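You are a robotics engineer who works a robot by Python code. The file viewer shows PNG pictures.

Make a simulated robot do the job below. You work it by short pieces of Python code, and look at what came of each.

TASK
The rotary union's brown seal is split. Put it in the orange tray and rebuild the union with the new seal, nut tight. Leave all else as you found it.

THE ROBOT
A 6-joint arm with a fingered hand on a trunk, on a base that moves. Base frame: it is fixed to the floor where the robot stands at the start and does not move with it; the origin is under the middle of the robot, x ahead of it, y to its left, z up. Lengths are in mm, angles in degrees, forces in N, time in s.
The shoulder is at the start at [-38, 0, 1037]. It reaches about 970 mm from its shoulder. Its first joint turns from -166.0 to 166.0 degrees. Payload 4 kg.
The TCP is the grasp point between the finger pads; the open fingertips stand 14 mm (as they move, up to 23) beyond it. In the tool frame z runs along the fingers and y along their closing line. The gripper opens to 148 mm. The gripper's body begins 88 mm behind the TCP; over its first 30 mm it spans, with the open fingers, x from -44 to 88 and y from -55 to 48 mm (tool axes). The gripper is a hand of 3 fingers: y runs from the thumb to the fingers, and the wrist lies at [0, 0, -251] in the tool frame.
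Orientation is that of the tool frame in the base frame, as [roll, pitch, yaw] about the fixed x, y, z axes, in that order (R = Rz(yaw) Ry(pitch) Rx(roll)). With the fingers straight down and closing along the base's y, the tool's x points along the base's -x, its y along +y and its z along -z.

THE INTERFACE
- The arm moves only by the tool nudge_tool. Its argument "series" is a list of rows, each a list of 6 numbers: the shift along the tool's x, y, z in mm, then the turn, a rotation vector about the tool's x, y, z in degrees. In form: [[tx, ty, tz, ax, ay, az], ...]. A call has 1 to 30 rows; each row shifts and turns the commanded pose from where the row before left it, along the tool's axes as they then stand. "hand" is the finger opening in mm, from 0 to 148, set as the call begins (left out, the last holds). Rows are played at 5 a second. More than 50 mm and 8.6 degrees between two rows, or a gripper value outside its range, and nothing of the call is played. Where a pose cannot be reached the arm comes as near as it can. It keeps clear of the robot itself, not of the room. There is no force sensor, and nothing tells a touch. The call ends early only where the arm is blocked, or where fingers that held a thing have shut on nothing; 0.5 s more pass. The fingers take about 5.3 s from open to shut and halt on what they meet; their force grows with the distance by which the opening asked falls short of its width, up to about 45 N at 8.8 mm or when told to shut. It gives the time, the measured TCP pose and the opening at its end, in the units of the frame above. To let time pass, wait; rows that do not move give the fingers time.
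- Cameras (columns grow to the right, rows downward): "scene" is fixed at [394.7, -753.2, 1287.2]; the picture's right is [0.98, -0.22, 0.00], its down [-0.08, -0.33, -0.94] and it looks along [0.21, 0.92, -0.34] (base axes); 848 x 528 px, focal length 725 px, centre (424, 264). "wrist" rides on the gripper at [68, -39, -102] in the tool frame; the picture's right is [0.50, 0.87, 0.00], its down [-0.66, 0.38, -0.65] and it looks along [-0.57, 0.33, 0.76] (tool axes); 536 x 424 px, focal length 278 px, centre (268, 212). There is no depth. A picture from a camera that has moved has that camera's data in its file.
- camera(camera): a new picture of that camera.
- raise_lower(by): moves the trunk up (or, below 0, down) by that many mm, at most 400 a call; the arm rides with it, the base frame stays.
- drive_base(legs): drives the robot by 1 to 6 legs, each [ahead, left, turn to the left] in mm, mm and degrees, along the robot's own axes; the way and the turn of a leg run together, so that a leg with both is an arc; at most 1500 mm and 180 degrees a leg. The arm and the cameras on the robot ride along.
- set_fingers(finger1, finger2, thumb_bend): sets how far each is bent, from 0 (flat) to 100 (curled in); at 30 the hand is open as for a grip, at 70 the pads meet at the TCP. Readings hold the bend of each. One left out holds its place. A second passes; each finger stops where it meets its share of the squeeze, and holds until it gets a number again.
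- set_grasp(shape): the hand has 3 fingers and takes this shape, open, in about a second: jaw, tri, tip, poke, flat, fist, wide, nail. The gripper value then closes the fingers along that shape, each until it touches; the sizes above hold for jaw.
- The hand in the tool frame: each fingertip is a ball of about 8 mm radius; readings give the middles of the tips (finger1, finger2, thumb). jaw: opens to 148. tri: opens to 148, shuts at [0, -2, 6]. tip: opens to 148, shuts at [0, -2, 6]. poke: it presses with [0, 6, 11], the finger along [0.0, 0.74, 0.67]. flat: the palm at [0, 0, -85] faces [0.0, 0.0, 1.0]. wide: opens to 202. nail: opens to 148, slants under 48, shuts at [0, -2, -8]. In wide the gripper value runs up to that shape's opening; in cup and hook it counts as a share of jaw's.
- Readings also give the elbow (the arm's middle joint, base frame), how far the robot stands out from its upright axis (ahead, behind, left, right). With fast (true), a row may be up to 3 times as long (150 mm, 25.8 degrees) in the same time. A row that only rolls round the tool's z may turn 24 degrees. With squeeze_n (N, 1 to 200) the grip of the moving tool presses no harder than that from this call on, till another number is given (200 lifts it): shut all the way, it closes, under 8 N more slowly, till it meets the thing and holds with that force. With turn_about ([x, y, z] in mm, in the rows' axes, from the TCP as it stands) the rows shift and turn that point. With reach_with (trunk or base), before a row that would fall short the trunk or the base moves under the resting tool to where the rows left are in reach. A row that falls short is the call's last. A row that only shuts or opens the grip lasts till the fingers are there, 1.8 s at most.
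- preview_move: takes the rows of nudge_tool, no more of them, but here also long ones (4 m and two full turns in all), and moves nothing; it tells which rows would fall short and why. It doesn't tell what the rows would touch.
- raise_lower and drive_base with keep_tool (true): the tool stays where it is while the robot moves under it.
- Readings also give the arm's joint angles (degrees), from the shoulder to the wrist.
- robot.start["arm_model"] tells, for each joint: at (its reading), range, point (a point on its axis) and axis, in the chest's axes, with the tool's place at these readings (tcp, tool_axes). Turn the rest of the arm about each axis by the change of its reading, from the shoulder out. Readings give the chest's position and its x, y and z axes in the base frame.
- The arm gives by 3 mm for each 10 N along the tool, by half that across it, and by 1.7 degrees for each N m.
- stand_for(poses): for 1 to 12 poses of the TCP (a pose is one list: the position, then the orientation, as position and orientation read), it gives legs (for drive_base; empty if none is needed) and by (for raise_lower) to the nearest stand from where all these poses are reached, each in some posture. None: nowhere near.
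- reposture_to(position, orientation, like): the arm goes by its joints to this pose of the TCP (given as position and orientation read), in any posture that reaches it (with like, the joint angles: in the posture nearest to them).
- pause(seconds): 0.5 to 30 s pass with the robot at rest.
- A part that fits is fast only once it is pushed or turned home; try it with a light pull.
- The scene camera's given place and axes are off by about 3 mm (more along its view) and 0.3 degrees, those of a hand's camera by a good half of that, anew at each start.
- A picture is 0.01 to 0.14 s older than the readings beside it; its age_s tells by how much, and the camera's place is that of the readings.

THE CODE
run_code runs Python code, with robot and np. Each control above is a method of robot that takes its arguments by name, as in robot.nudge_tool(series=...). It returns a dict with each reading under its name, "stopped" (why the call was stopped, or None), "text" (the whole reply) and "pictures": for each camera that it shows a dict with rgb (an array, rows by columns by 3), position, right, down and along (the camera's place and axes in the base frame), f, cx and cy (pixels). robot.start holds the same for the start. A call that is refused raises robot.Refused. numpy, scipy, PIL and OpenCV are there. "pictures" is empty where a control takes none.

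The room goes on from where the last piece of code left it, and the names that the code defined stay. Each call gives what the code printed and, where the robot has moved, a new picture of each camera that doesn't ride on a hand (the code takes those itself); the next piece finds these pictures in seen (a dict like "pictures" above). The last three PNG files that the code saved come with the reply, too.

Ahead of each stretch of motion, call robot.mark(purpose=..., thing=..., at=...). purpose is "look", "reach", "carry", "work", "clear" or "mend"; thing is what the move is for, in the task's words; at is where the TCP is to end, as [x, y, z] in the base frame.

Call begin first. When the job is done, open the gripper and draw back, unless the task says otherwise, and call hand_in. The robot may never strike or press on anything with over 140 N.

Request:
begin()

```text
The code runs in /workdir/runs/start0.
clock: 0.0
position: [279.8, 204.0, 1142.7]
orientation: [179.9, 0.1, 180.0]
gripper_width: 148.0
shape: jaw
bend: [30.0, 30.0, 30.0]
fingertips: [[70.9, 41.2, 6.6], [-71.6, 40.9, 6.2], [0.3, -81.7, 6.4]]
joint angles: [-39.4, -9.8, 0.0, 100.6, -6.8, 81.1, -50.0]
elbow: [10.8, -15.6, 1410.4]
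trunk travel left (down, up): [-188.0, 129.0]
robot x, y, heading: [0.1, 2.1, 0.1]
stands out: [363.0, 311.0, 359.0, 260.0]
chest position: [-67.7, -0.4, 1042.5]
chest axes: [[0.9831, 0.0, -0.1831], [0.0, 1.0, 0.0], [0.1831, 0.0, 0.9831]]
at 0 s; pictures: scene
```

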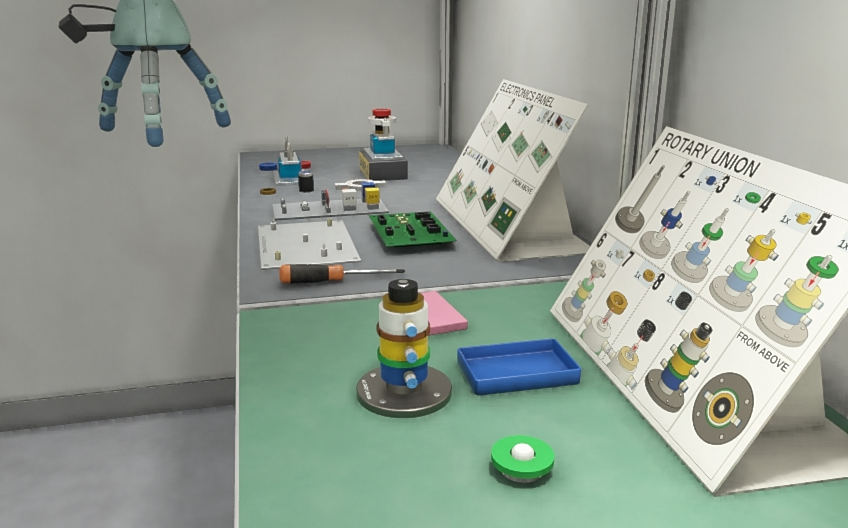

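```python
from PIL import Image
import json
print({k:v for k,v in robot.start.items() if k not in('pictures','text')})
s=robot.camera(camera='scene')['pictures']['scene']
w=robot.camera(camera='wrist')['pictures']['wrist']
print({k:v for k,v in s.items() if k!='rgb'});print({k:v for k,v in w.items() if k!='rgb'})
def save(p,name,box=None,z=1):
    im=Image.fromarray(p['rgb'] if isinstance(p,dict) else p)
    if box: im=im.crop(box)
    im=im.resize((int(im.width*z),int(im.height*z)),Image.LANCZOS)
    im.save(name)
save(s,'a.png',(540,110,848,500),3.5)
save(s,'b.png',(330,260,600,500),4.5)
save(w,'c.png',None,2)
```

```text
{'stopped': None, 'clock': 0.0, 'position': [279.8, 204.0, 1142.7], 'orientation': [179.9, 0.1, 180.0], 'gripper_width': 148.0, 'shape': 'jaw', 'bend': [30.0, 30.0, 30.0], 'fingertips': [[70.9, 41.2, 6.6], [-71.6, 40.9, 6.2], [0.3, -81.7, 6.4]], 'joint angles': [-39.4, -9.8, 0.0, 100.6, -6.8, 81.1, -50.0], 'elbow': [10.8, -15.6, 1410.4], 'trunk travel left (down, up)': [-188.0, 129.0], 'robot x, y, heading': [0.1, 2.1, 0.1], 'stands out': [363.0, 311.0, 359.0, 260.0], 'chest position': [-67.7, -0.4, 1042.5], 'chest axes': [[0.9831, 0.0, -0.1831], [0.0, 1.0, 0.0], [0.1831, 0.0, 0.9831]], 'arm_model': {'at': [-39.38, -9.83, 0.0, 100.62, -6.76, 81.08, -50.03], 'range': [[-164.0, 164.0], [-84.0, 118.0], [0.0, 0.0], [2.0, 147.0], [-164.0, 164.0], [-115.0, 115.0], [-172.0, 172.0]], 'point': [[30.0, 0.0, -167.5], [30.0, 0.0, 0.0], [15.2, -12.2, 110.7], [9.6, -16.8, 375.4], [95.4, 53.7, 411.9], [277.1, 202.8, 408.6], [289.9, 202.8, 339.8]], 'axis': [[0.0, 0.0, -1.0], [-0.6345, 0.7729, 0.0], [0.0, 0.0, 0.0], [-0.6345, 0.7729, 0.0], [0.7728, 0.6345, -0.0138], [-0.6314, 0.7665, -0.1177], [0.1832, 0.0, -0.9831]], 'slides': [False, False, False, False, False, False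, False], 'tcp': [323.0, 202.8, 162.2], 'tool_axes': [[-0.9831, 0.0002, -0.1832], [0.0002, 1.0, 0.0], [0.1832, 0.0, -0.9831]]}}
{'position': array([ 394.7, -753.2, 1287.2]), 'right': array([ 0.9752, -0.2215,  0.    ]), 'down': array([-0.0752, -0.3311, -0.9406]), 'along': array([ 0.2084,  0.9172, -0.3395]), 'f': 725.3, 'cx': 424.0, 'cy': 264.0, 'age_s': 0.127}
{'position': array([ 213.1,  163.9, 1245.6]), 'right': array([-0.4994,  0.8663,  0.    ]), 'down': array([0.6548, 0.3774, 0.6549]), 'along': array([ 0.5673,  0.3271, -0.7558]), 'f': 278.0, 'cx': 268.0, 'cy': 212.0, 'age_s': 0.035}
at 0 s; pictures: a.png, b.png, c.png
```

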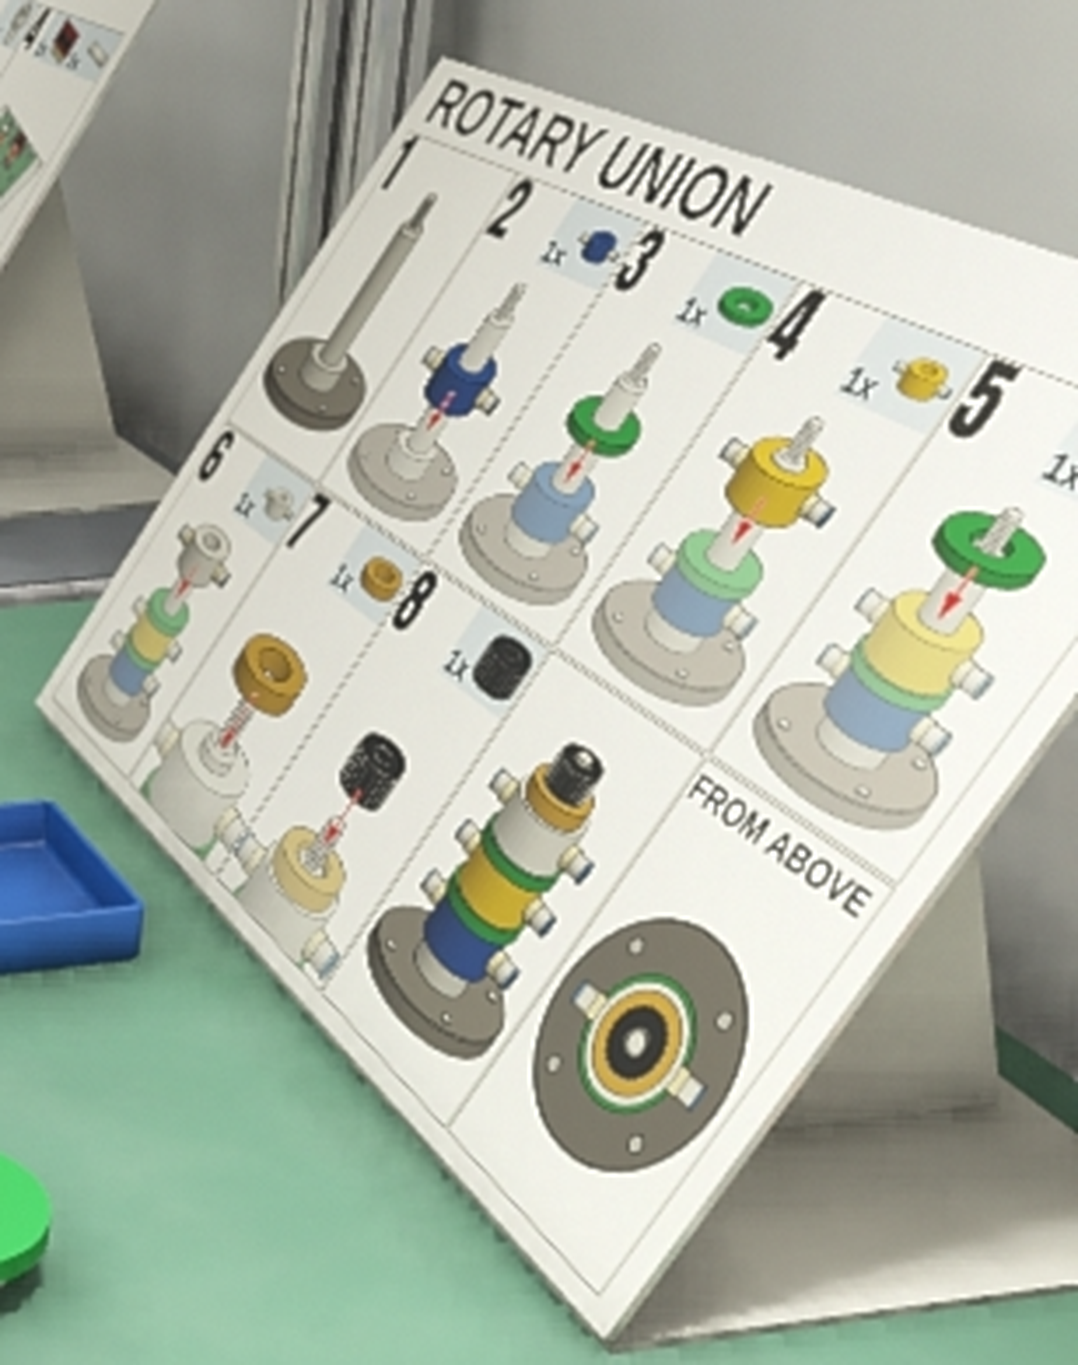

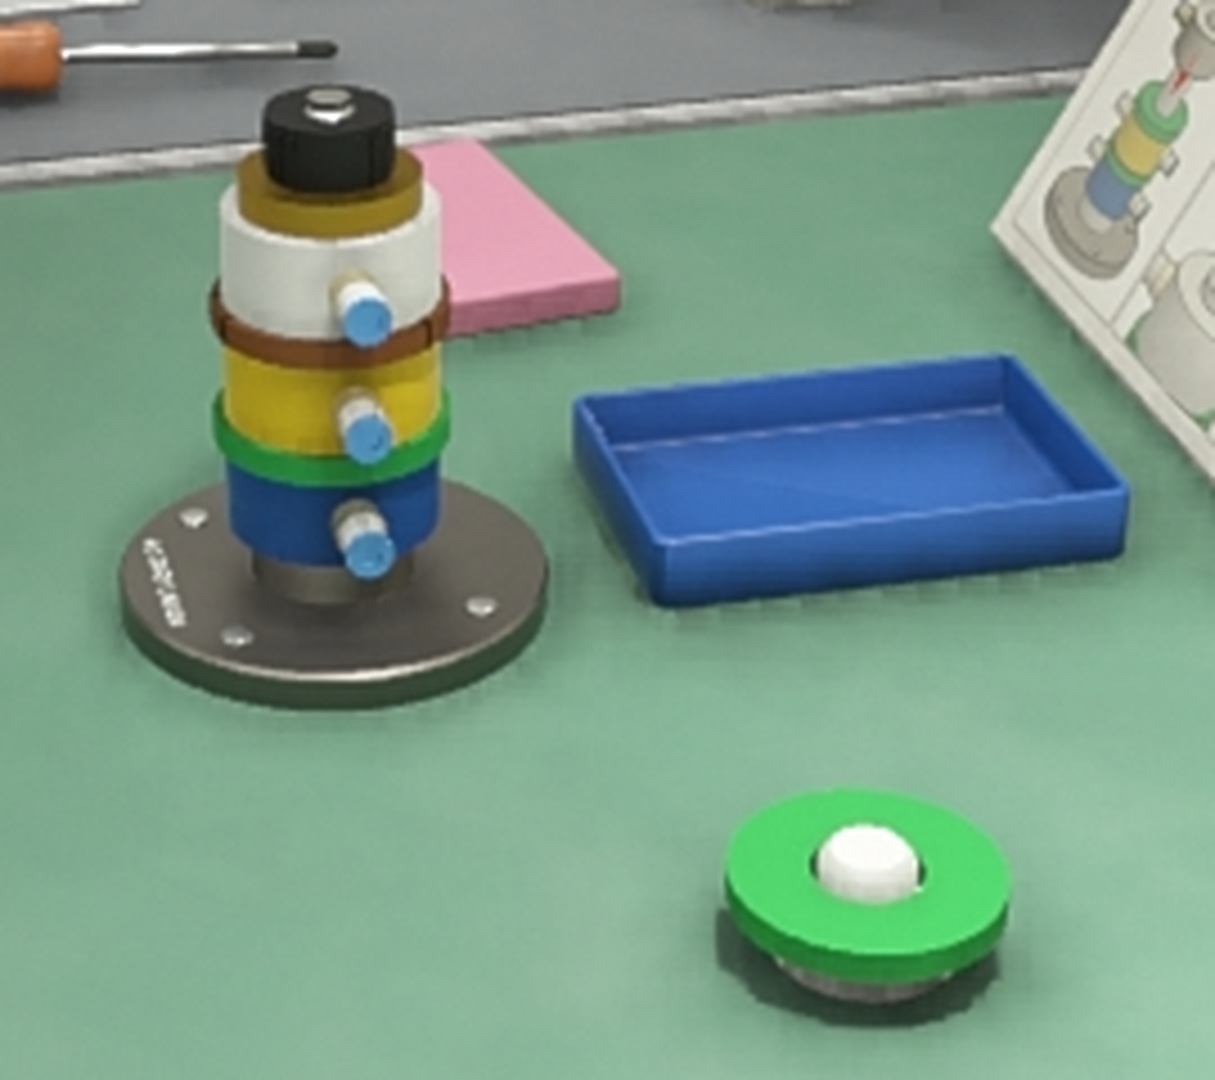

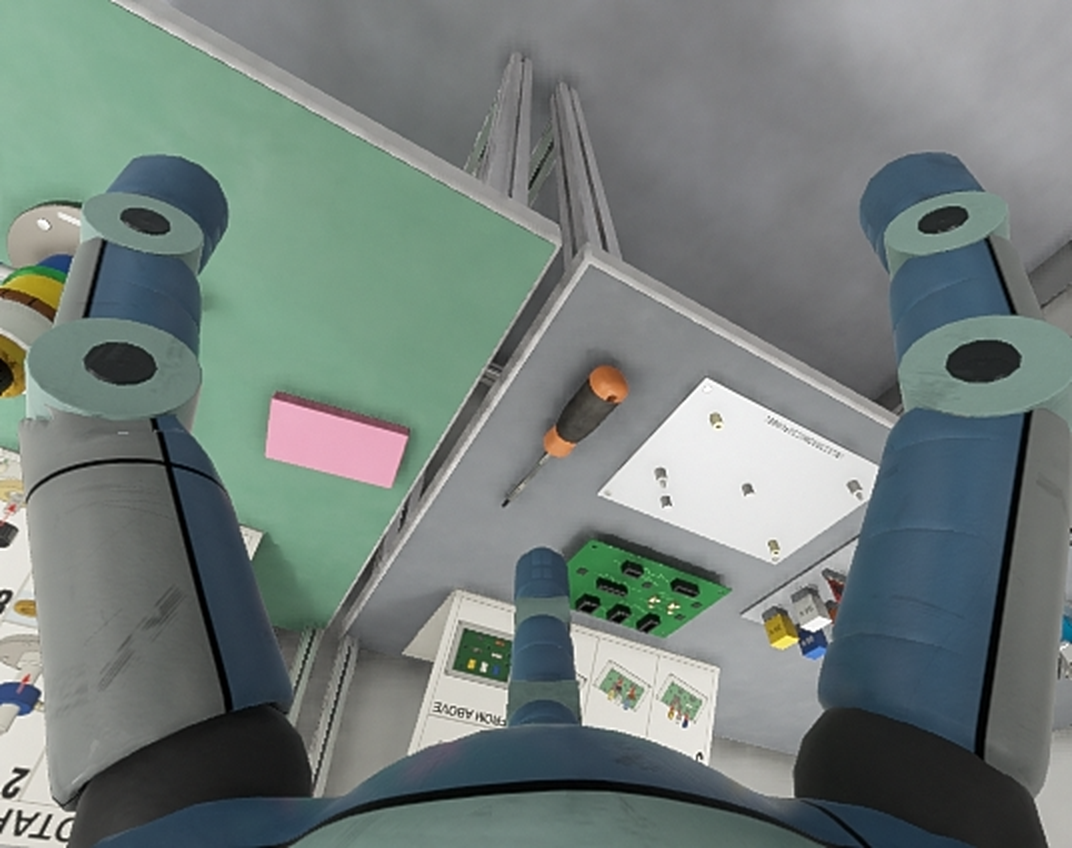

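```python
from scipy.spatial.transform import Rotation as Rot
import cv2
def ray(p,u,v):
    d=np.array(p['along'])+np.array(p['right'])*(u-p['cx'])/p['f']+np.array(p['down'])*(v-p['cy'])/p['f']
    return np.array(p['position'],float),d/np.linalg.norm(d)
def tri(*obs):
    A=np.zeros((3,3));b=np.zeros(3)
    rs=[ray(*o) for o in obs]
    for o,d in rs:
        M=np.eye(3)-np.outer(d,d);A+=M;b+=M@o
    x=np.linalg.solve(A,b)
    return x.round(1),[round(float(np.linalg.norm(np.cross(x-o,d))),1) for o,d in rs]
def onz(p,u,v,z):
    o,d=ray(p,u,v);return (o+d*(z-o[2])/d[2]).round(1)
def proj(p,X):
    X=np.asarray(X,float)-p['position']
    z=X@p['along'];return np.stack([p['cx']+p['f']*(X@p['right'])/z,p['cy']+p['f']*(X@p['down'])/z],-1)
S0,W0=s,w
print('screwdriver tip',tri((s,405,271),(w,503/2,506/2)))
print('pink',tri((s,467.5,321.5),(w,266/2,457/2)),tri((s,434.5,291),(w,391/2,487/2)))
print('plate',tri((s,261,267),(w,707/2,378/2)),tri((s,360,260.5),(w,598/2,494/2)))
print('table corner',tri((s,238,309),(w,560/2,240/2)))
save(s,'a.png',(345,270,465,425),8)
save(s,'b.png',(220,200,480,350),4.5)
save(s,'c.png',(40,0,260,160),5)
```

```text
screwdriver tip (array([613.5, 355.1, 866.4]), [1.0, 1.0])
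pink (array([656.1, 126.8, 871.8]), [0.3, 0.3]) (array([636.9, 243. , 872.6]), [1.0, 1.0])
plate (array([381. , 426.4, 867.6]), [0.2, 0.2]) (array([549.4, 430.7, 864.5]), [0.1, 0.1])
table corner (array([343.9, 258.3, 864.3]), [1.8, 1.8])
at 0 s; pictures: a.png, b.png, c.png
```

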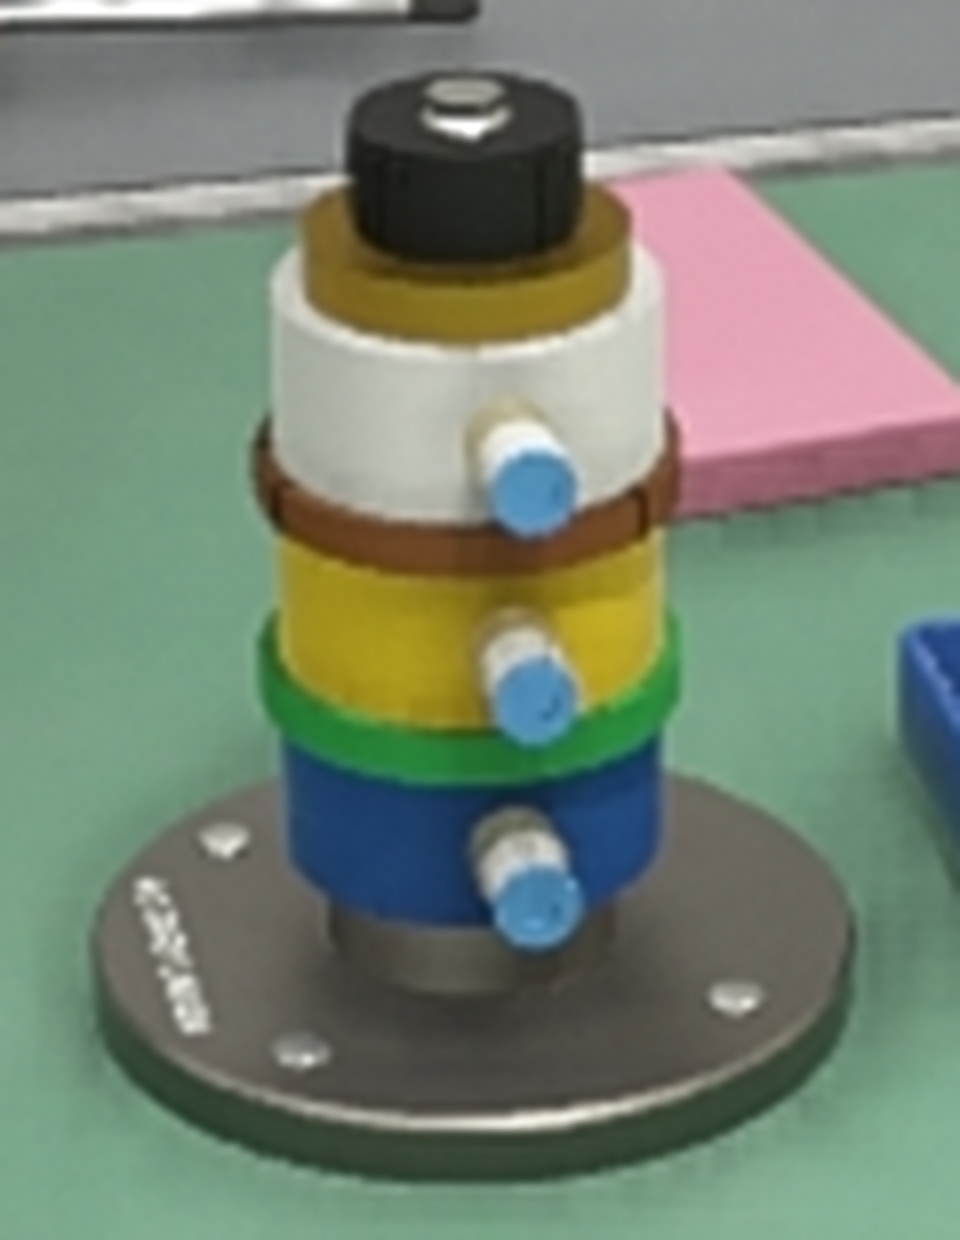

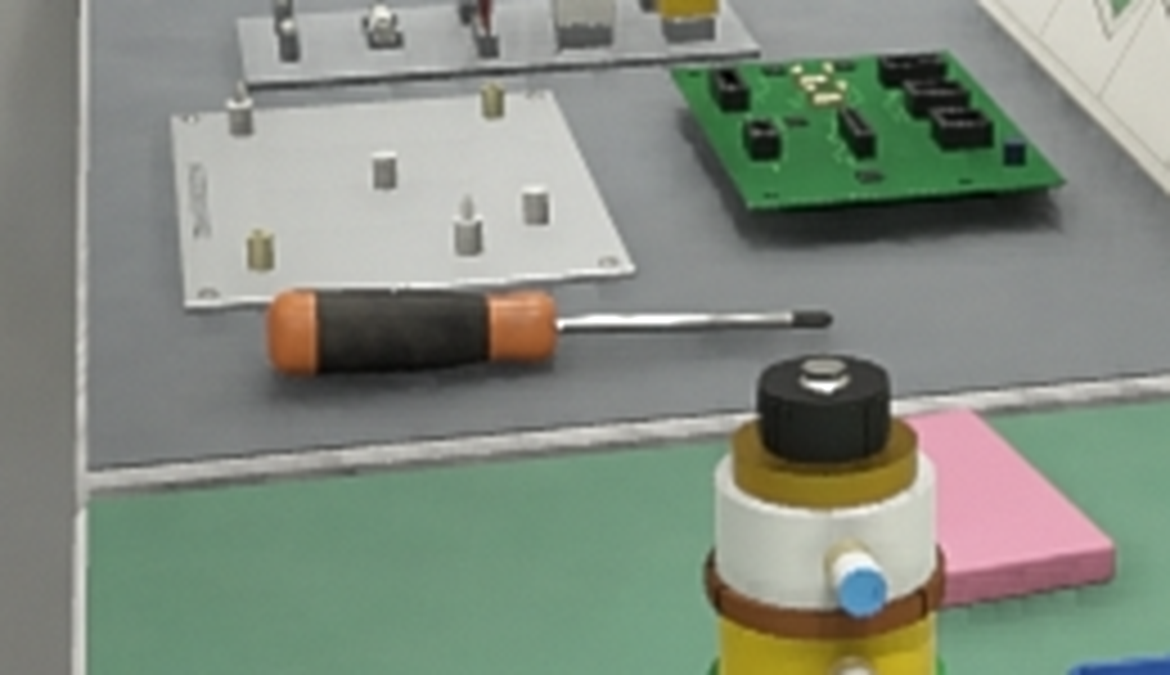

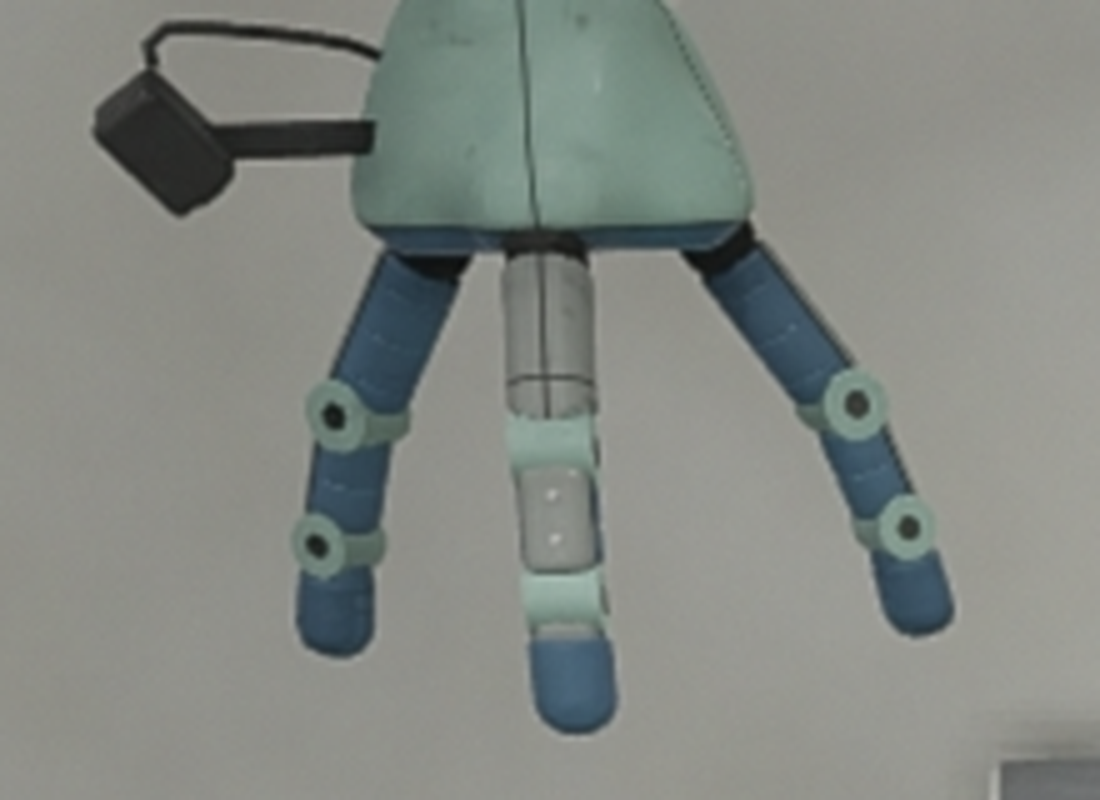

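```python
def zp(x,y,box=(345,270),z=8): return box[0]+x/z, box[1]+y/z
for T in (858,860,863):
    f=onz(s,*zp(477,1181),T)
    print(T,'front bottom',f)
    c=onz(s,*zp(473.5,940),T+8)
    l=onz(s,*zp(92,945),T+8);r=onz(s,*zp(855,935),T+8)
    print(c,np.linalg.norm(l-r))
    print('bolts',[onz(s,*zp(*q),T+9) for q in [(224,838),(736,997),(301,1051)]])
T=860
C=onz(s,*zp(480,917),T+9)
C=(onz(s,*zp(224,838),T+9)+onz(s,*zp(736,997),T+9))/2
print(C)
def hz(p,u,v,c,r=0):
    o,d=ray(p,u,v);h=np.linalg.norm(c[:2]-o[:2])-r
    return (o+d*h/np.linalg.norm(d[:2])).round(1)
def wid(p,n,X): return n*((X-p['position'])@p['along'])/p['f']
for name,l,r,yc,tops in [('stud',425,508,93,[108]),('nut',347,583,115,[160,262]),('washer',302,632,220,[283,342]),('white',271,665,290,[525]),('brown',252,683,450,[530,577]),('yellow',278,665,600,[730]),('green',257,683,660,[740,786]),('blue',287,662,820,[926]),('neck',325,617,920,[992])]:
    X=hz(s,*zp((l+r)/2,yc),C);d=wid(s,(r-l)/8,X)
    print(name,X,round(d,1),[hz(s,*zp((l+r)/2,t),C,d/2)[2] for t in tops])
z2=lambda x,y:zp(x,y,(330,260),4.5)
print('tray bottom',onz(s,*z2(657,607),T),onz(s,*z2(1125,555),T))
print('tray top',[onz(s,*z2(*q),T+18) for q in [(660,542),(1130,485),(1008,355),(575,398)]])
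for h in (10,15,20,25):
  X=onz(s,*z2(867,870),T+h);print('seal',X,wid(s,284/4.5,X))
print('card',onz(s,716,494,T),onz(s,551,311,T))
print('edge',onz(s,238,520,T),onz(s,238,309,T),onz(s,600,527,T),onz(s,847,527,T))
```

```text
858 front bottom [527.3 -73.6 858. ]
[537.1 -22.4 866. ] 110.74678324899556
bolts [array([506.3,  14.1, 867. ]), array([570. , -48.4, 867. ]), array([507.1, -49.3, 867. ])]
860 front bottom [526.7 -76.8 860. ]
[536.4 -25.9 868. ] 110.2368813056683
bolts [array([505.8,  10.5, 869. ]), array([569.2, -51.7, 869. ]), array([506.6, -52.7, 869. ])]
863 front bottom [525.7 -81.5 863. ]
[535.4 -31.1 871. ] 109.53086323041559
bolts [array([505.,   5., 872.]), array([567.9, -56.8, 872. ]), array([505.8, -57.7, 872. ])]
[537.5 -20.6 869. ]
stud [537.7 -20.6 997.2] 11.4 [np.float64(997.3)]
nut [537.5 -20.6 994. ] 32.6 [np.float64(993.8), np.float64(978.9)]
washer [537.6 -20.6 978.3] 45.9 [np.float64(978.6), np.float64(969.9)]
white [537.7 -20.6 967.7] 55.0 [np.float64(944.7)]
brown [537.4 -20.6 943.2] 60.8 [np.float64(945.3), np.float64(938.2)]
yellow [537.7 -20.6 919.8] 55.1 [np.float64(913.4)]
green [537.4 -20.6 910.3] 60.9 [np.float64(913.4), np.float64(906.3)]
blue [537.8 -20.7 884.6] 54.2 [np.float64(882.5)]
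neck [537.2 -20.5 868.2] 42.5 [np.float64(868.6)]
tray bottom [616.8 -47.2 860. ] [745.4 -48.7 860. ]
tray top [array([617.6, -45.8, 878. ]), array([747.6, -43.8, 878. ]), array([746.6,  37.2, 878. ]), array([618. ,  38.1, 878. ])]
seal [ 623.9 -182.3  870. ] 62.04381372918488
seal [ 621.2 -189.1  875. ] 61.304445265560624
seal [ 618.4 -195.9  880. ] 60.56326343428774
seal [ 615.7 -202.8  885. ] 59.81591406467823
card [ 781.3 -268.9  860. ] [794. 161. 860.]
edge [ 351.3 -207.9  860. ] [344.9 270.6 860. ] [ 656.9 -286.6  860. ] [ 865.4 -333.9  860. ]
at 0 s; pictures: none, as the robot has not moved
```

```python
from scipy.optimize import least_squares
AM=robot.start['arm_model']
def fk(q,rd):
    p=np.array(AM['tcp'],float);R=np.array(AM['tool_axes'],float).T
    for i in range(6,-1,-1):
        a=np.array(AM['axis'][i],float)
        if not a.any(): continue
        Q=Rot.from_rotvec(a/np.linalg.norm(a)*np.radians(q[i]-AM['at'][i])).as_matrix()
        o=np.array(AM['point'][i]);p=o+Q@(p-o);R=Q@R
    A=np.array(rd['chest axes']).T
    return np.array(rd['chest position'])+A@p,A@R
def Rd(psi): # psi: turn about base z from the start orientation (ccw from above positive)
    return Rot.from_euler('z',psi,degrees=True).as_matrix()@np.diag([-1.,1,-1])
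def ik(p,R,q0,rd):
    def f(q):
        a,B=fk(q,rd);return np.r_[a-p,Rot.from_matrix(B@R.T).as_rotvec()*500,q[2]]
    r=least_squares(f,q0);return r.x.round(1),round(r.cost,3)
rd=robot.start
print(fk(rd['joint angles'],rd))
for P in [(537,-23,1040),(537,-23,990),(620,-190,880),(450,80,880),(450,-120,880),(550,-400,900),(680,0,880)]:
    print(P,ik(np.array(P,float),Rd(0),rd['joint angles'],rd))
print(robot.start['text'])
```

```text
(array([ 279.62596404,  202.41471088, 1142.75614405]), array([[-1.00002951e+00,  2.48635805e-04,  1.39177311e-04],
       [ 2.51904157e-04,  9.99999641e-01, -7.97742172e-04],
       [-1.39378305e-04, -8.34332275e-04, -1.00002921e+00]]))
(537, -23, 1040) (array([  2.5,  21.5,  -0. ,  71.5,   0.5,  76.5, -92.6]), np.float64(0.0))
(537, -23, 990) (array([  2.5,  23.1,  -0. ,  77.1,   0.5,  69.2, -92.6]), np.float64(0.0))
(620, -190, 880) (array([  16.8,   49.7,   -0. ,   46.6,    3.2,   73.6, -107.4]), np.float64(0.0))
(450, 80, 880) (array([ -9.9,  19.4,   0. , 104. ,  -2.5,  46.2, -78.6]), np.float64(0.0))
(450, -120, 880) (array([  14.5,   20.6,    0. ,  102.3,    3.6,   47. , -106.7]), np.float64(0.0))
(550, -400, 900) (array([  35.6,   60.8,   -0. ,   23.9,    6.1,   86.7, -125.5]), np.float64(0.0))
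(680, 0, 880) (array([ -0. ,  66.2,  -0. ,  12.1,  -0. ,  91.2, -90. ]), np.float64(0.032))
clock: 0.0
position: [279.8, 204.0, 1142.7]
orientation: [179.9, 0.1, 180.0]
gripper_width: 148.0
shape: jaw
bend: [30.0, 30.0, 30.0]
fingertips: [[70.9, 41.2, 6.6], [-71.6, 40.9, 6.2], [0.3, -81.7, 6.4]]
joint angles: [-39.4, -9.8, 0.0, 100.6, -6.8, 81.1, -50.0]
elbow: [10.8, -15.6, 1410.4]
trunk travel left (down, up): [-188.0, 129.0]
robot x, y, heading: [0.1, 2.1, 0.1]
stands out: [363.0, 311.0, 359.0, 260.0]
chest position: [-67.7, -0.4, 1042.5]
chest axes: [[0.9831, 0.0, -0.1831], [0.0, 1.0, 0.0], [0.1831, 0.0, 0.9831]]
at 0 s; pictures: none, as the robot has not moved
```

```python
cmd={'p':np.array(robot.start['position'],float),'R':Rot.from_euler('xyz',robot.start['orientation'],degrees=True).as_matrix()}
LOG=[]
def Rof(r): return Rot.from_euler('xyz',r['orientation'],degrees=True).as_matrix()
def tips(r): return (np.array(r['position'])+np.array(r['fingertips'])@Rof(r).T)
def show(r):
    print('t',r['clock'],'pos',r['position'],'ori',r['orientation'],'w',r['gripper_width'],'stopped',r['stopped'])
    print('   cmd',cmd['p'].round(1),'q',r['joint angles'],'tips',r['fingertips'])
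def play(poses,**kw):
    global last
    rows=[];p,R=cmd['p'],cmd['R']
    for P,Q in poses:
        P=np.array(P,float)
        rows.append([float(x) for x in np.r_[R.T@(P-p),np.degrees(Rot.from_matrix(R.T@Q).as_rotvec())].round(4)]);p,R=P,Q
    if kw.pop('preview',False): return robot.preview_move(series=rows)
    r=robot.nudge_tool(series=rows,**kw)
    cmd['p'],cmd['R']=p,R
    last=r;LOG.append(r);show(r)
    if r['stopped']: print(r['text'])
    return r
cmd['psi']=0.
def path(wps,v=40.,wv=8.4,blend=0,ease=True):
    # wps: list of (x,y,z,psi[,speed per row]); returns row poses along a corner-rounded path
    pts=[np.r_[cmd['p'],cmd['psi']]]+[np.array(q[:4],float) for q in wps]
    ts=[0]
    for a,b,q in zip(pts,pts[1:],wps):
        vv=q[4] if len(q)>4 else v
        ts.append(ts[-1]+max(np.linalg.norm(b[:3]-a[:3])/vv,abs(b[3]-a[3])/wv,1e-3))
    pts=np.array(pts);W=max(blend,1.5 if ease else 1e-3)
    n=int(np.ceil(ts[-1]+W-1e-2));out=[]
    for k in range(1,n+1):
        t=k/n*(ts[-1]+W)-np.linspace(0,W,41)
        out.append(np.array([np.interp(t,ts,pts[:,j]).mean() for j in range(4)]))
    return out
def go(wps,v=40.,wv=8.4,blend=0,ease=True,hold=0,**kw):
    o=path(wps,v,wv,blend,ease);o+= [o[-1]]*hold
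    assert len(o)<=30,len(o)
    pv=kw.get('preview',False)
    r=play([(q[:3],Rd(q[3])) for q in o],**kw)
    if not pv: cmd['psi']=o[-1][3]
    return r
PICS={}
def pic(name,cam='wrist'):
    r=robot.camera(camera=cam);p=r['pictures'][cam];p['rd']=last;p['cmd']=dict(cmd);PICS[name]=p;return p
print(go([(500,-10,1115,-120)],preview=True)['text'])
robot.mark(purpose='reach',thing='nut of the rotary union',at=[537,-23,993])
r=go([(500,-10,1115,-120)],hand=120)
print(r['text'])
w=pic('w1');save(w,'a.png',None,2)
```

```text
every row is in reach
fingertips at the last pose, as now bent (base frame): [[571.0, 30.0, 1109.0], [500.0, -93.0, 1110.0], [429.0, 30.0, 1110.0]]
t 3.6 pos [499.1, -12.3, 1116.1] ori [-179.8, 0.1, 59.8] w 118.7 stopped None
   cmd [ 500.  -10. 1115.] q [1.5, 14.3, 0.0, 70.4, 0.3, 85.1, 28.8] tips [[59.0, 33.8, 6.2], [-59.1, 34.6, 6.3], [-0.9, -66.6, 5.8]]
clock: 3.6
position: [499.1, -12.3, 1116.1]
orientation: [-179.8, 0.1, 59.8]
gripper_width: 118.7
shape: jaw
bend: [38.0, 38.0, 39.0]
fingertips: [[59.0, 33.8, 6.2], [-59.1, 34.6, 6.3], [-0.9, -66.6, 5.8]]
joint angles: [1.5, 14.3, 0.0, 70.4, 0.3, 85.1, 28.8]
elbow: [154.9, -2.8, 1360.2]
joints allow a turn about the tool's z of: [140.0, -200.0]
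trunk travel left (down, up): [-188.0, 129.0]
robot x, y, heading: [0.1, 2.1, 0.1]
stands out: [577.0, 311.0, 359.0, 260.0]
chest position: [-67.5, -0.5, 1042.5]
chest axes: [[0.9831, 0.0, -0.1832], [0.0, 1.0, 0.0001], [0.1832, -0.0001, 0.9831]]
at 4 s; pictures: scene, a.png
```

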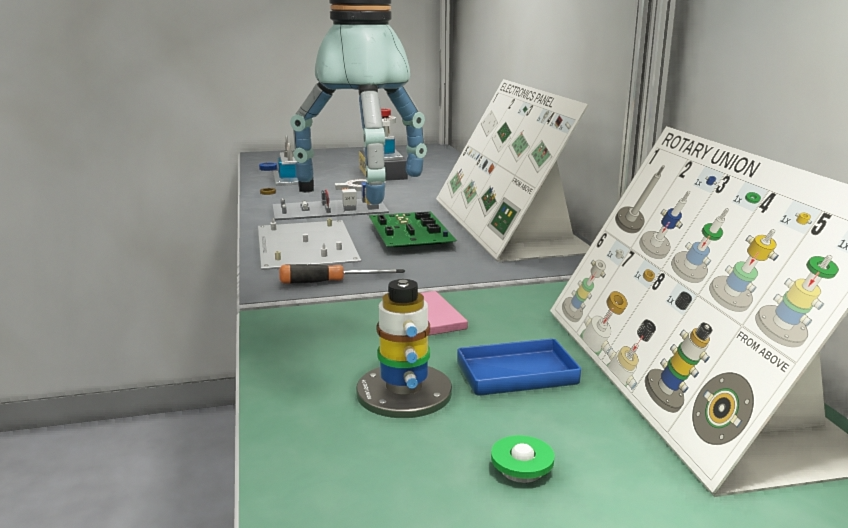

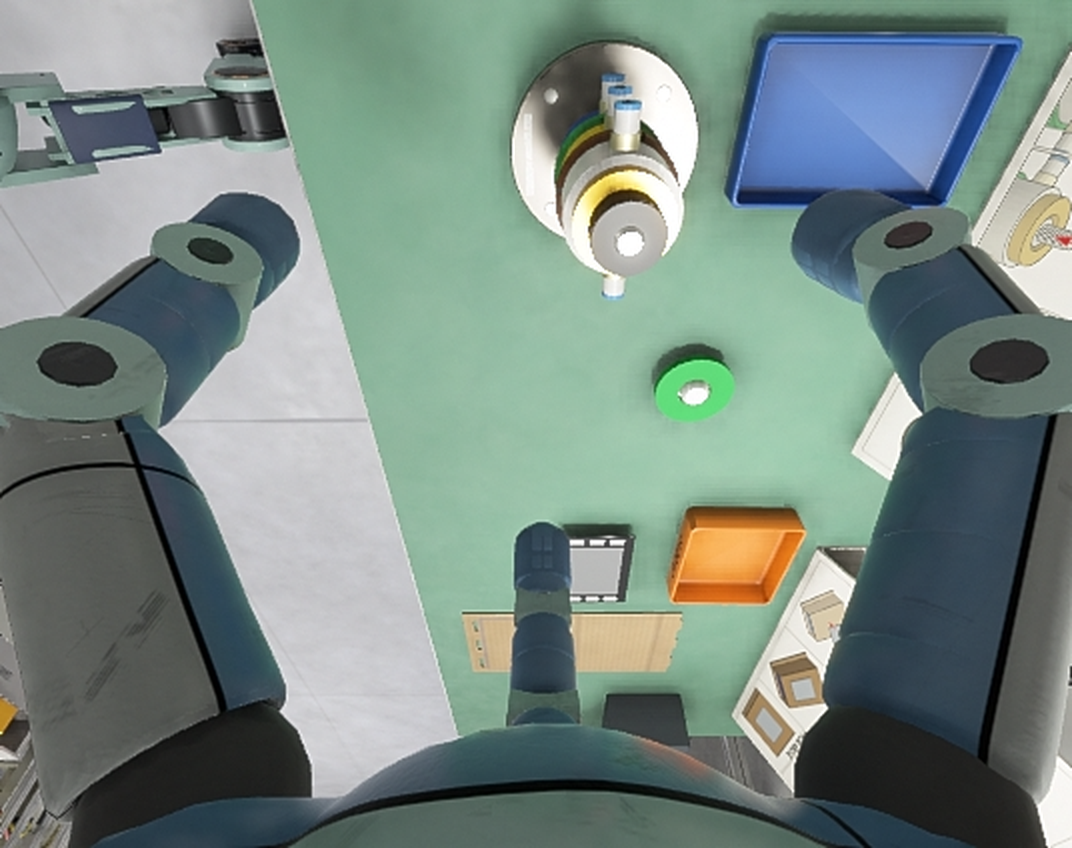

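```python
print({k:v for k,v in w.items() if k not in('rgb','rd','cmd')})
s=S0
print('stud',tri((s,*zp(466,93)),(w,630/2,242/2)))
print('bolt',tri((s,*zp(224,838)),(w,551.5/2,96/2)),tri((s,*zp(301,1051)),(w,551/2,209/2)), tri((s,*zp(224,838)),(W0,44/2,224/2)))
print('peg',tri((s,*z2(868,852)),(w,695/2,394/2)))
print('seal',tri((s,*z2(867,870)),(w,694/2,390.5/2)))
print('bluetray',tri((s,*z2(575,398)),(w,762/2,35/2)),tri((s,*z2(1008,355)),(w,1022/2,36/2)),tri((s,*z2(660,542)),(w,731/2,207/2)))
for h in (885,895): print('orange',[onz(w,x/2,y/2,h) for x,y in [(692,521),(806,523),(769,604),(672,603)]])
print('orange bottom',[onz(w,x/2,y/2,860) for x,y in [(687,507),(797,508),(668,590)]])
print('card2',onz(w,820/2,548/2,860),onz(w,732/2,714/2,860))
save(w,'a.png',(245,10,375,160),7)
save(w,'b.png',(250,160,450,340),5)
save(seen['scene'],'c.png',(270,60,450,230),6)
```

```text
{'position': array([ 501. ,   65.2, 1217.9]), 'right': array([ 1.    , -0.0062, -0.0067]), 'down': array([-3.000e-04, -7.579e-01,  6.523e-01]), 'along': array([-0.0092, -0.6522, -0.7579]), 'f': 278.0, 'cx': 268.0, 'cy': 212.0, 'age_s': 0.035}
stud (array([536.8, -25.8, 999.3]), [0.1, 0.1])
bolt (array([505.7,   3.4, 872.9]), [1.0, 1.0]) (array([506.5, -57.7, 872. ]), [0.7, 0.7]) (array([494.1, -40.9, 893.8]), [5.2, 5.2])
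peg (array([ 618.6, -193.7,  882.6]), [0.8, 0.8])
seal (array([ 618.7, -193.7,  878.1]), [0.7, 0.7])
bluetray (array([613.5,  30.5, 881.3]), [2.4, 2.4]) (array([741.9,  29.5, 881.2]), [1.5, 1.5]) (array([614.6, -53.5, 882.3]), [0.6, 0.6])
orange [array([ 640.8, -339.9,  885. ]), array([ 746.9, -342.6,  885. ]), array([ 749.2, -480.1,  885. ]), array([ 643.5, -478.6,  885. ])]
orange [array([ 636.6, -327.8,  895. ]), array([ 739.5, -330.4,  895. ]), array([ 741.8, -463.7,  895. ]), array([ 639.3, -462.3,  895. ])]
orange bottom [array([ 642.8, -349.3,  860. ]), array([ 749.6, -350.6,  860. ]), array([ 645.6, -492.5,  860. ])]
card2 [ 792.5 -413.9  860. ] [ 793.4 -829.2  860. ]
at 4 s; pictures: a.png, b.png, c.png
```

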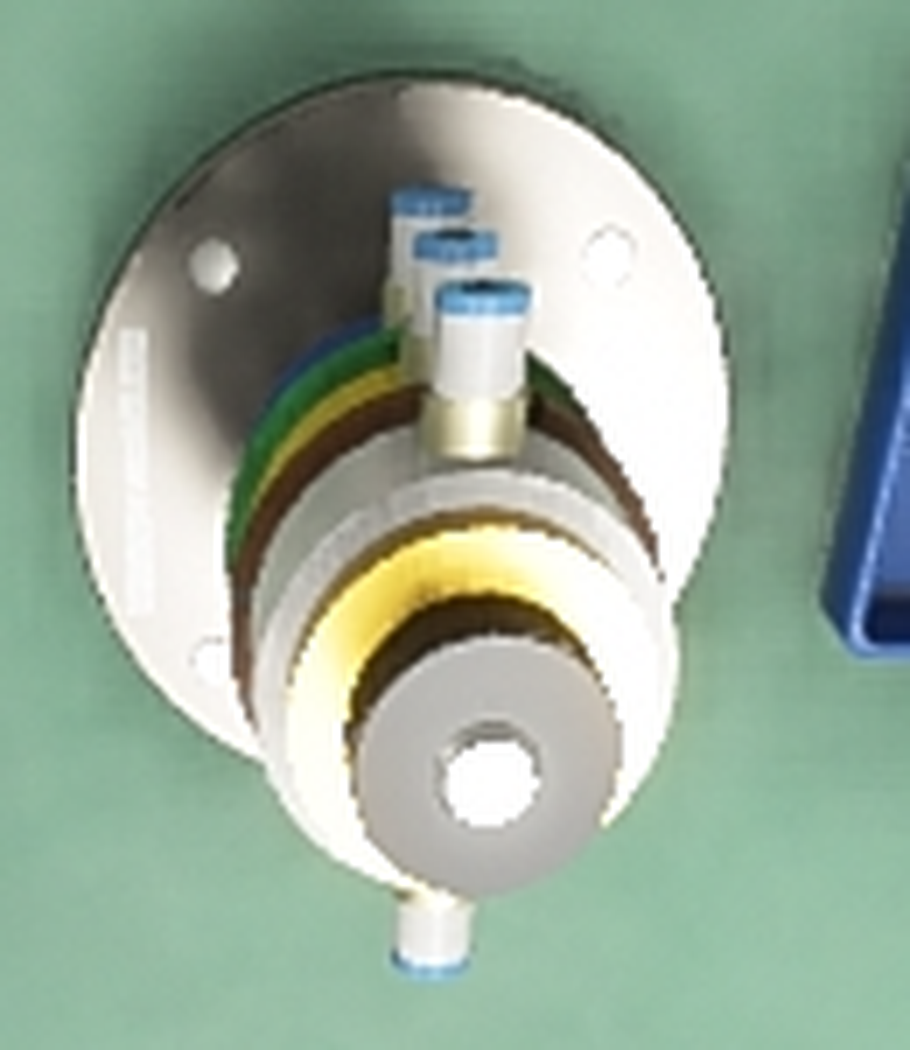

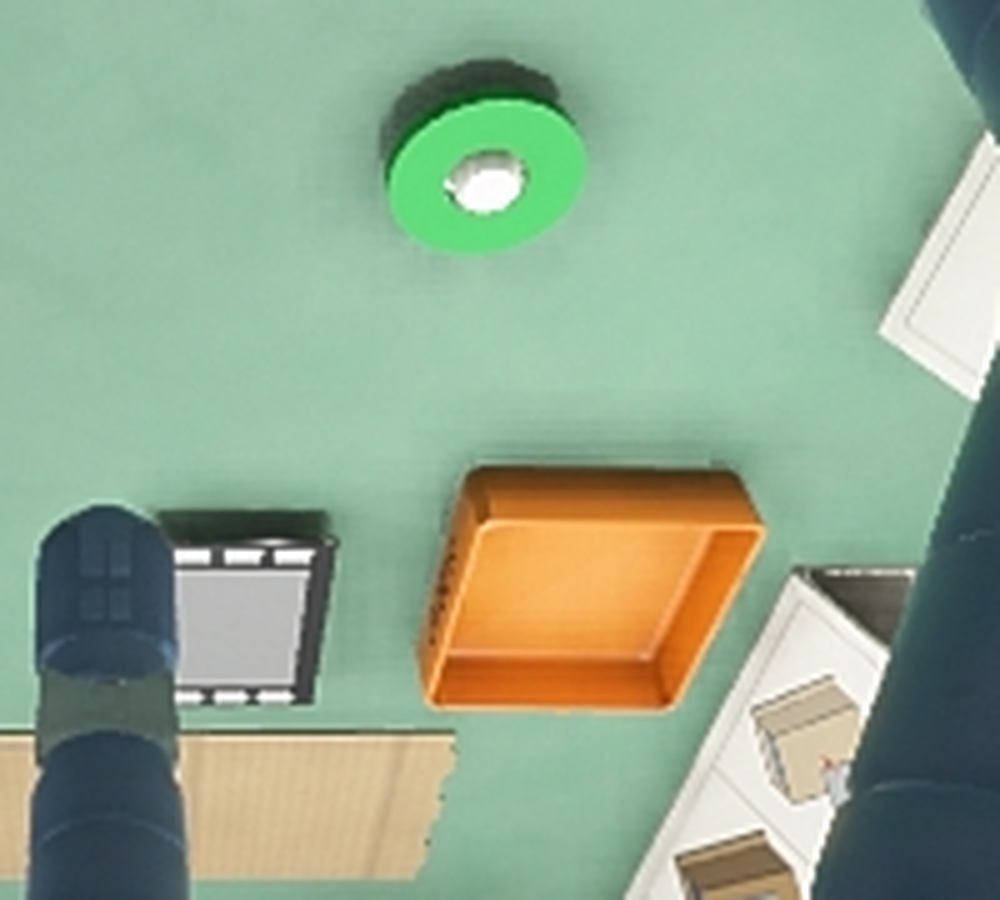

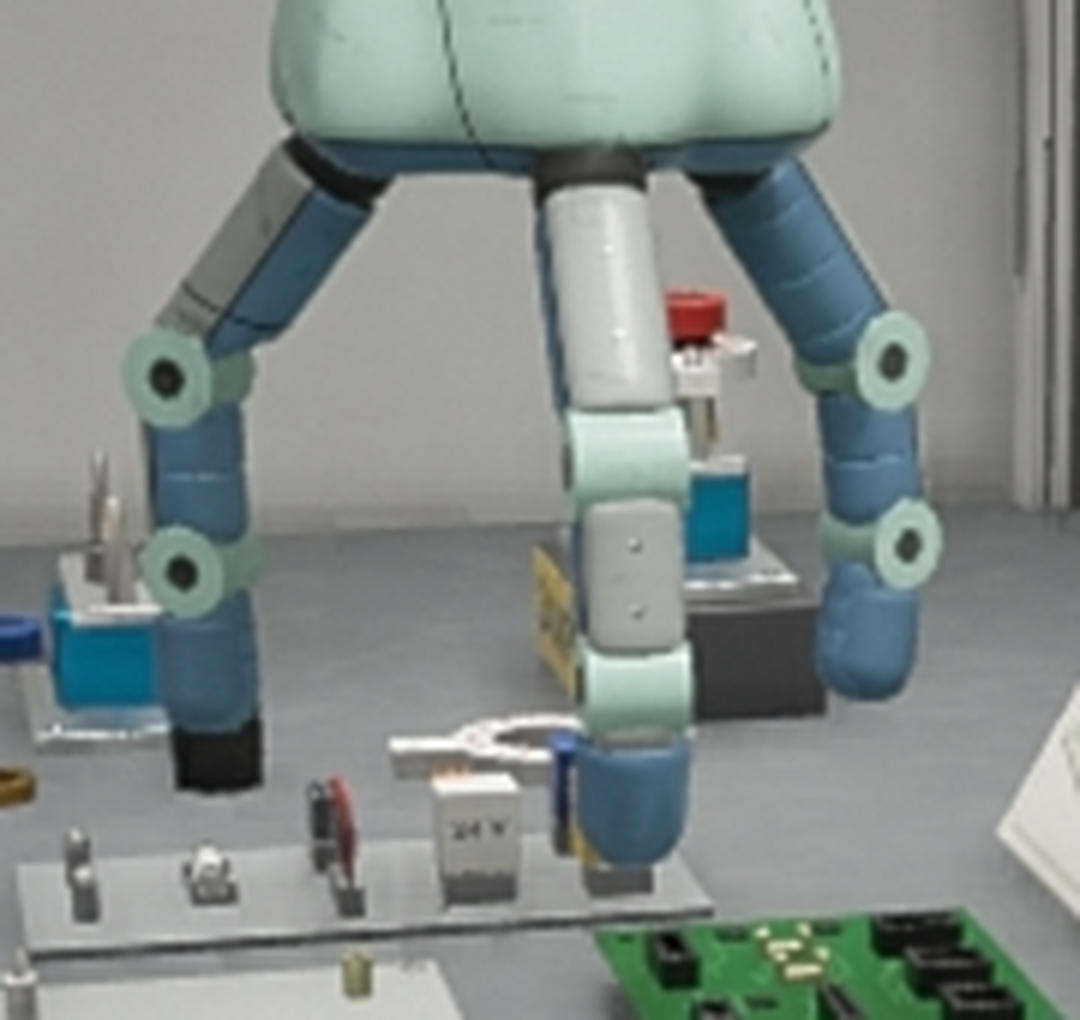

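```python
r=go([(537.5,-25,1020,-255)],hand=58)
w=pic('w2');save(w,'a.png',None,2)
s=pic('s2','scene');save(s,'b.png',(335,190,475,360),6)
print(r['text'])
```

```text
t 7.6 pos [537.0, -25.7, 1020.8] ori [179.7, 0.0, -75.0] w 57.1 stopped None
   cmd [ 537.5  -25.  1020. ] q [2.7, 22.1, 0.0, 73.7, 0.4, 73.9, 162.2] tips [[31.4, 17.1, 5.5], [-31.8, 18.1, 6.3], [0.6, -37.2, 6.2]]
clock: 7.6
position: [537.0, -25.7, 1020.8]
orientation: [179.7, 0.0, -75.0]
gripper_width: 57.1
shape: jaw
bend: [54.0, 55.0, 55.0]
fingertips: [[31.4, 17.1, 5.5], [-31.8, 18.1, 6.3], [0.6, -37.2, 6.2]]
joint angles: [2.7, 22.1, 0.0, 73.7, 0.4, 73.9, 162.2]
elbow: [194.1, -6.5, 1332.4]
joints allow a turn about the tool's z of: [10.0, -330.0]
trunk travel left (down, up): [-188.0, 129.0]
robot x, y, heading: [0.1, 2.1, 0.1]
stands out: [617.0, 311.0, 359.0, 260.0]
chest position: [-67.6, -0.4, 1042.5]
chest axes: [[0.9831, 0.0, -0.1831], [0.0, 1.0, 0.0], [0.1831, 0.0, 0.9831]]
at 8 s; pictures: scene, a.png, b.png
```

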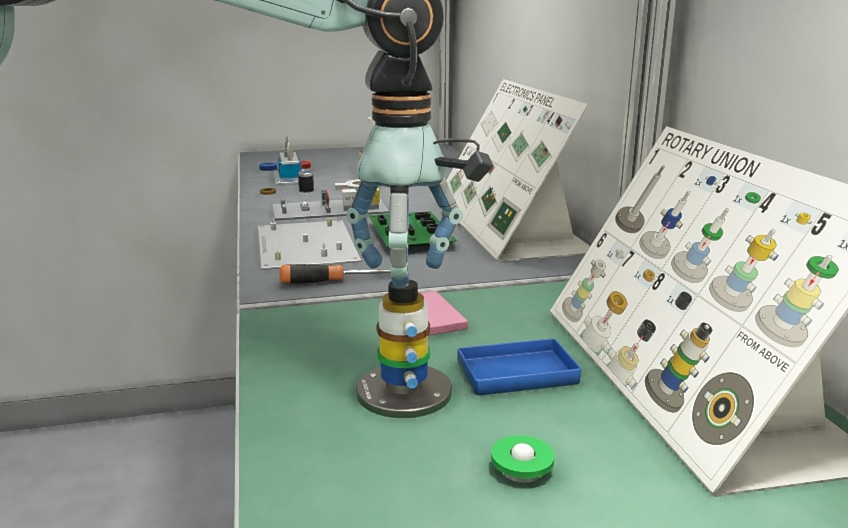

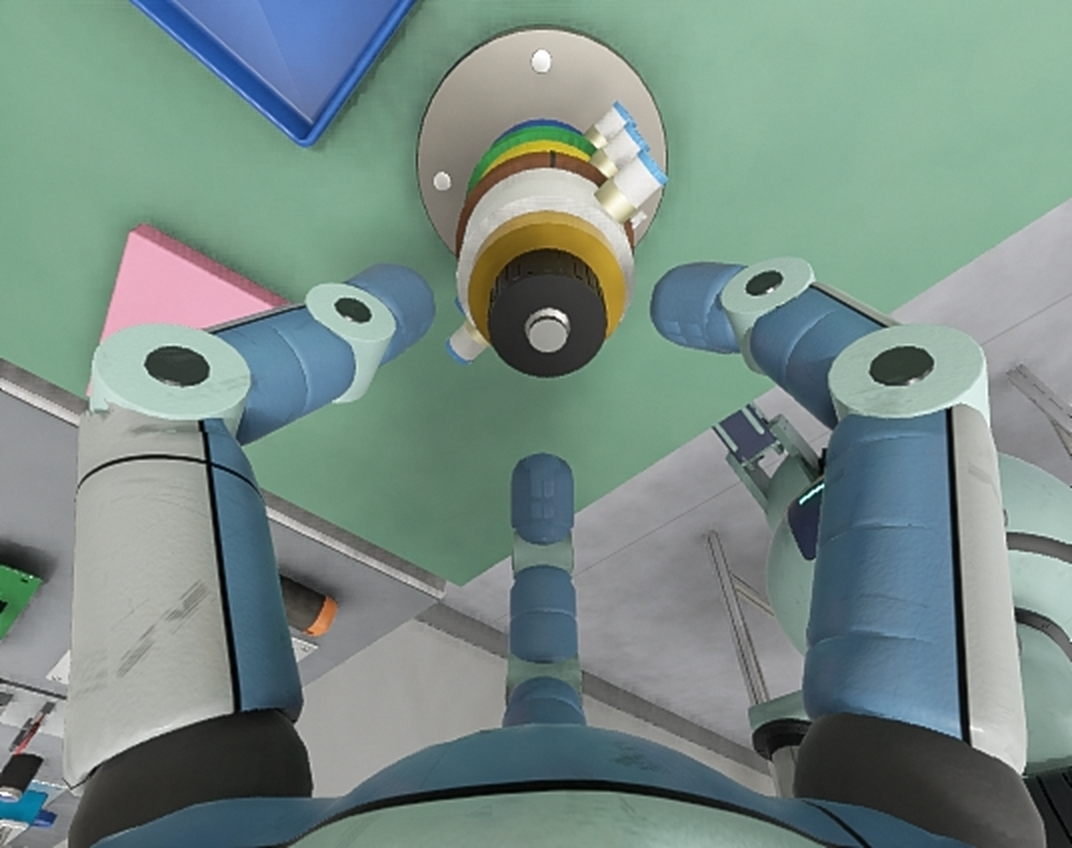

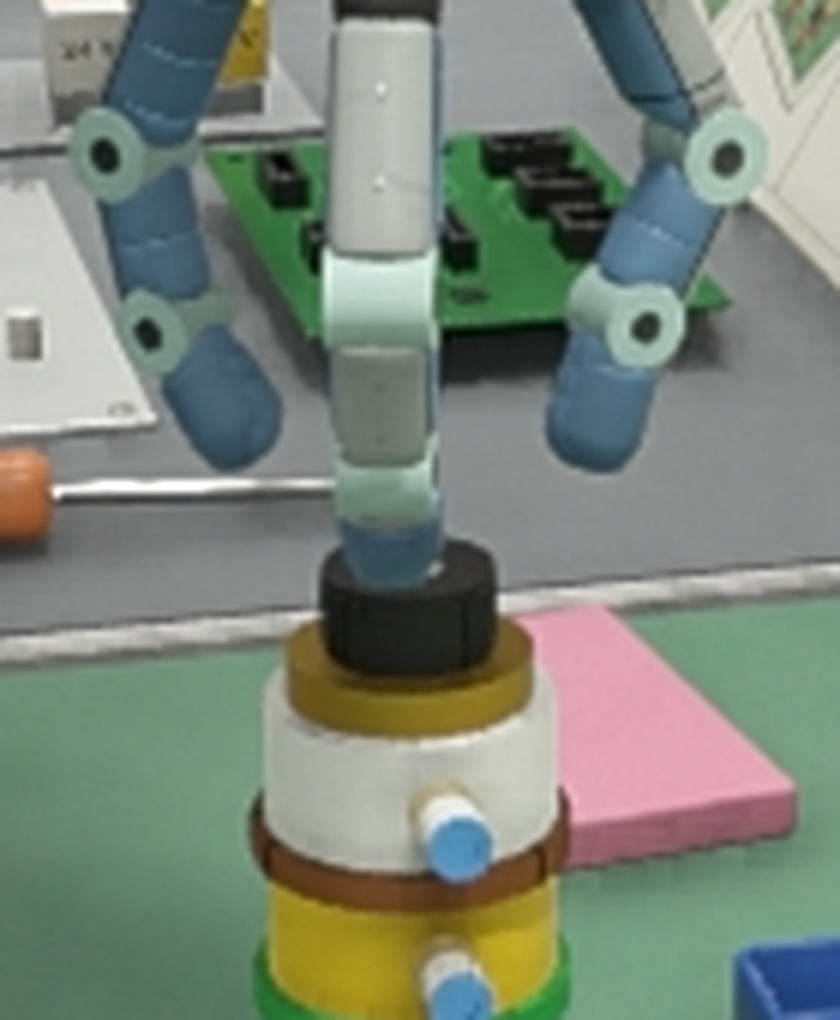

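```python
w1,w2=PICS['w1'],PICS['w2']
W0['rd']=robot.start
for p in (W0,w1,w2):
    R=Rof(p['rd']);P=np.array(p['rd']['position'])
    print((R.T@(p['position']-P)).round(2),(R.T@p['right']).round(4),(R.T@p['along']).round(4))
    print('  tips',(proj(p,tips(p['rd']))*2).round(1).tolist(),'fk',fk(p['rd']['joint angles'],p['rd'])[0].round(1))
a=(S0,*zp(466,93));b=(w1,245+490/7,10+782/7);c=(w2,548/2,334.5/2)
print('stud',tri(a,b,c),tri(b,c),tri(a,c))
print('bolt SE',tri((S0,*zp(736,997)),(w2,541.5/2,61/2)))
print('bolt NE',tri((w1,245+609/7,10+255/7),(w2,442/2,181/2)))
print('tray corner',tri((w1,762/2,35/2),(w2,309/2,145/2)))
print('scene tips',((proj(s,tips(last))-[335,190])*6).round())
save(w2,'a.png',(200,60,350,200),7)
```

```text
[  66.52  -39.92 -103.09] [4.994e-01 8.663e-01 6.000e-04] [-0.566   0.3258  0.7574]
  tips [[912.8, 196.4], [539.3, 571.9], [175.7, 195.5]] fk [ 279.6  202.4 1142.8]
[  67.76  -37.7  -101.79] [0.4977 0.8674 0.0028] [-0.567   0.3228  0.7578]
  tips [[829.3, 233.6], [535.6, 549.9], [241.1, 243.5]] fk [ 499.8  -12.7 1116.3]
[  67.92  -39.65 -102.71] [5.002e-01 8.659e-01 3.000e-04] [-0.5659  0.3266  0.757 ]
  tips [[677.9, 308.0], [536.6, 480.4], [391.6, 304.4]] fk [ 536.6  -25.5 1020.3]
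stud (array([536.6, -27.6, 999.2]), [0.8, 1.1, 1.4]) (array([536.5, -27.8, 997.6]), [1.0, 1.0]) (array([ 536.4,  -29.2, 1000.3]), [0.5, 0.5])
bolt SE (array([567.2, -59. , 873.4]), [0.2, 0.2])
bolt NE (array([566.9,   3.5, 871.1]), [1.1, 1.1])
tray corner (array([614. ,  30. , 872.7]), [0.2, 0.2])
scene tips [[402. 537.]
 [247. 434.]
 [592. 440.]]
at 8 s; pictures: a.png
```

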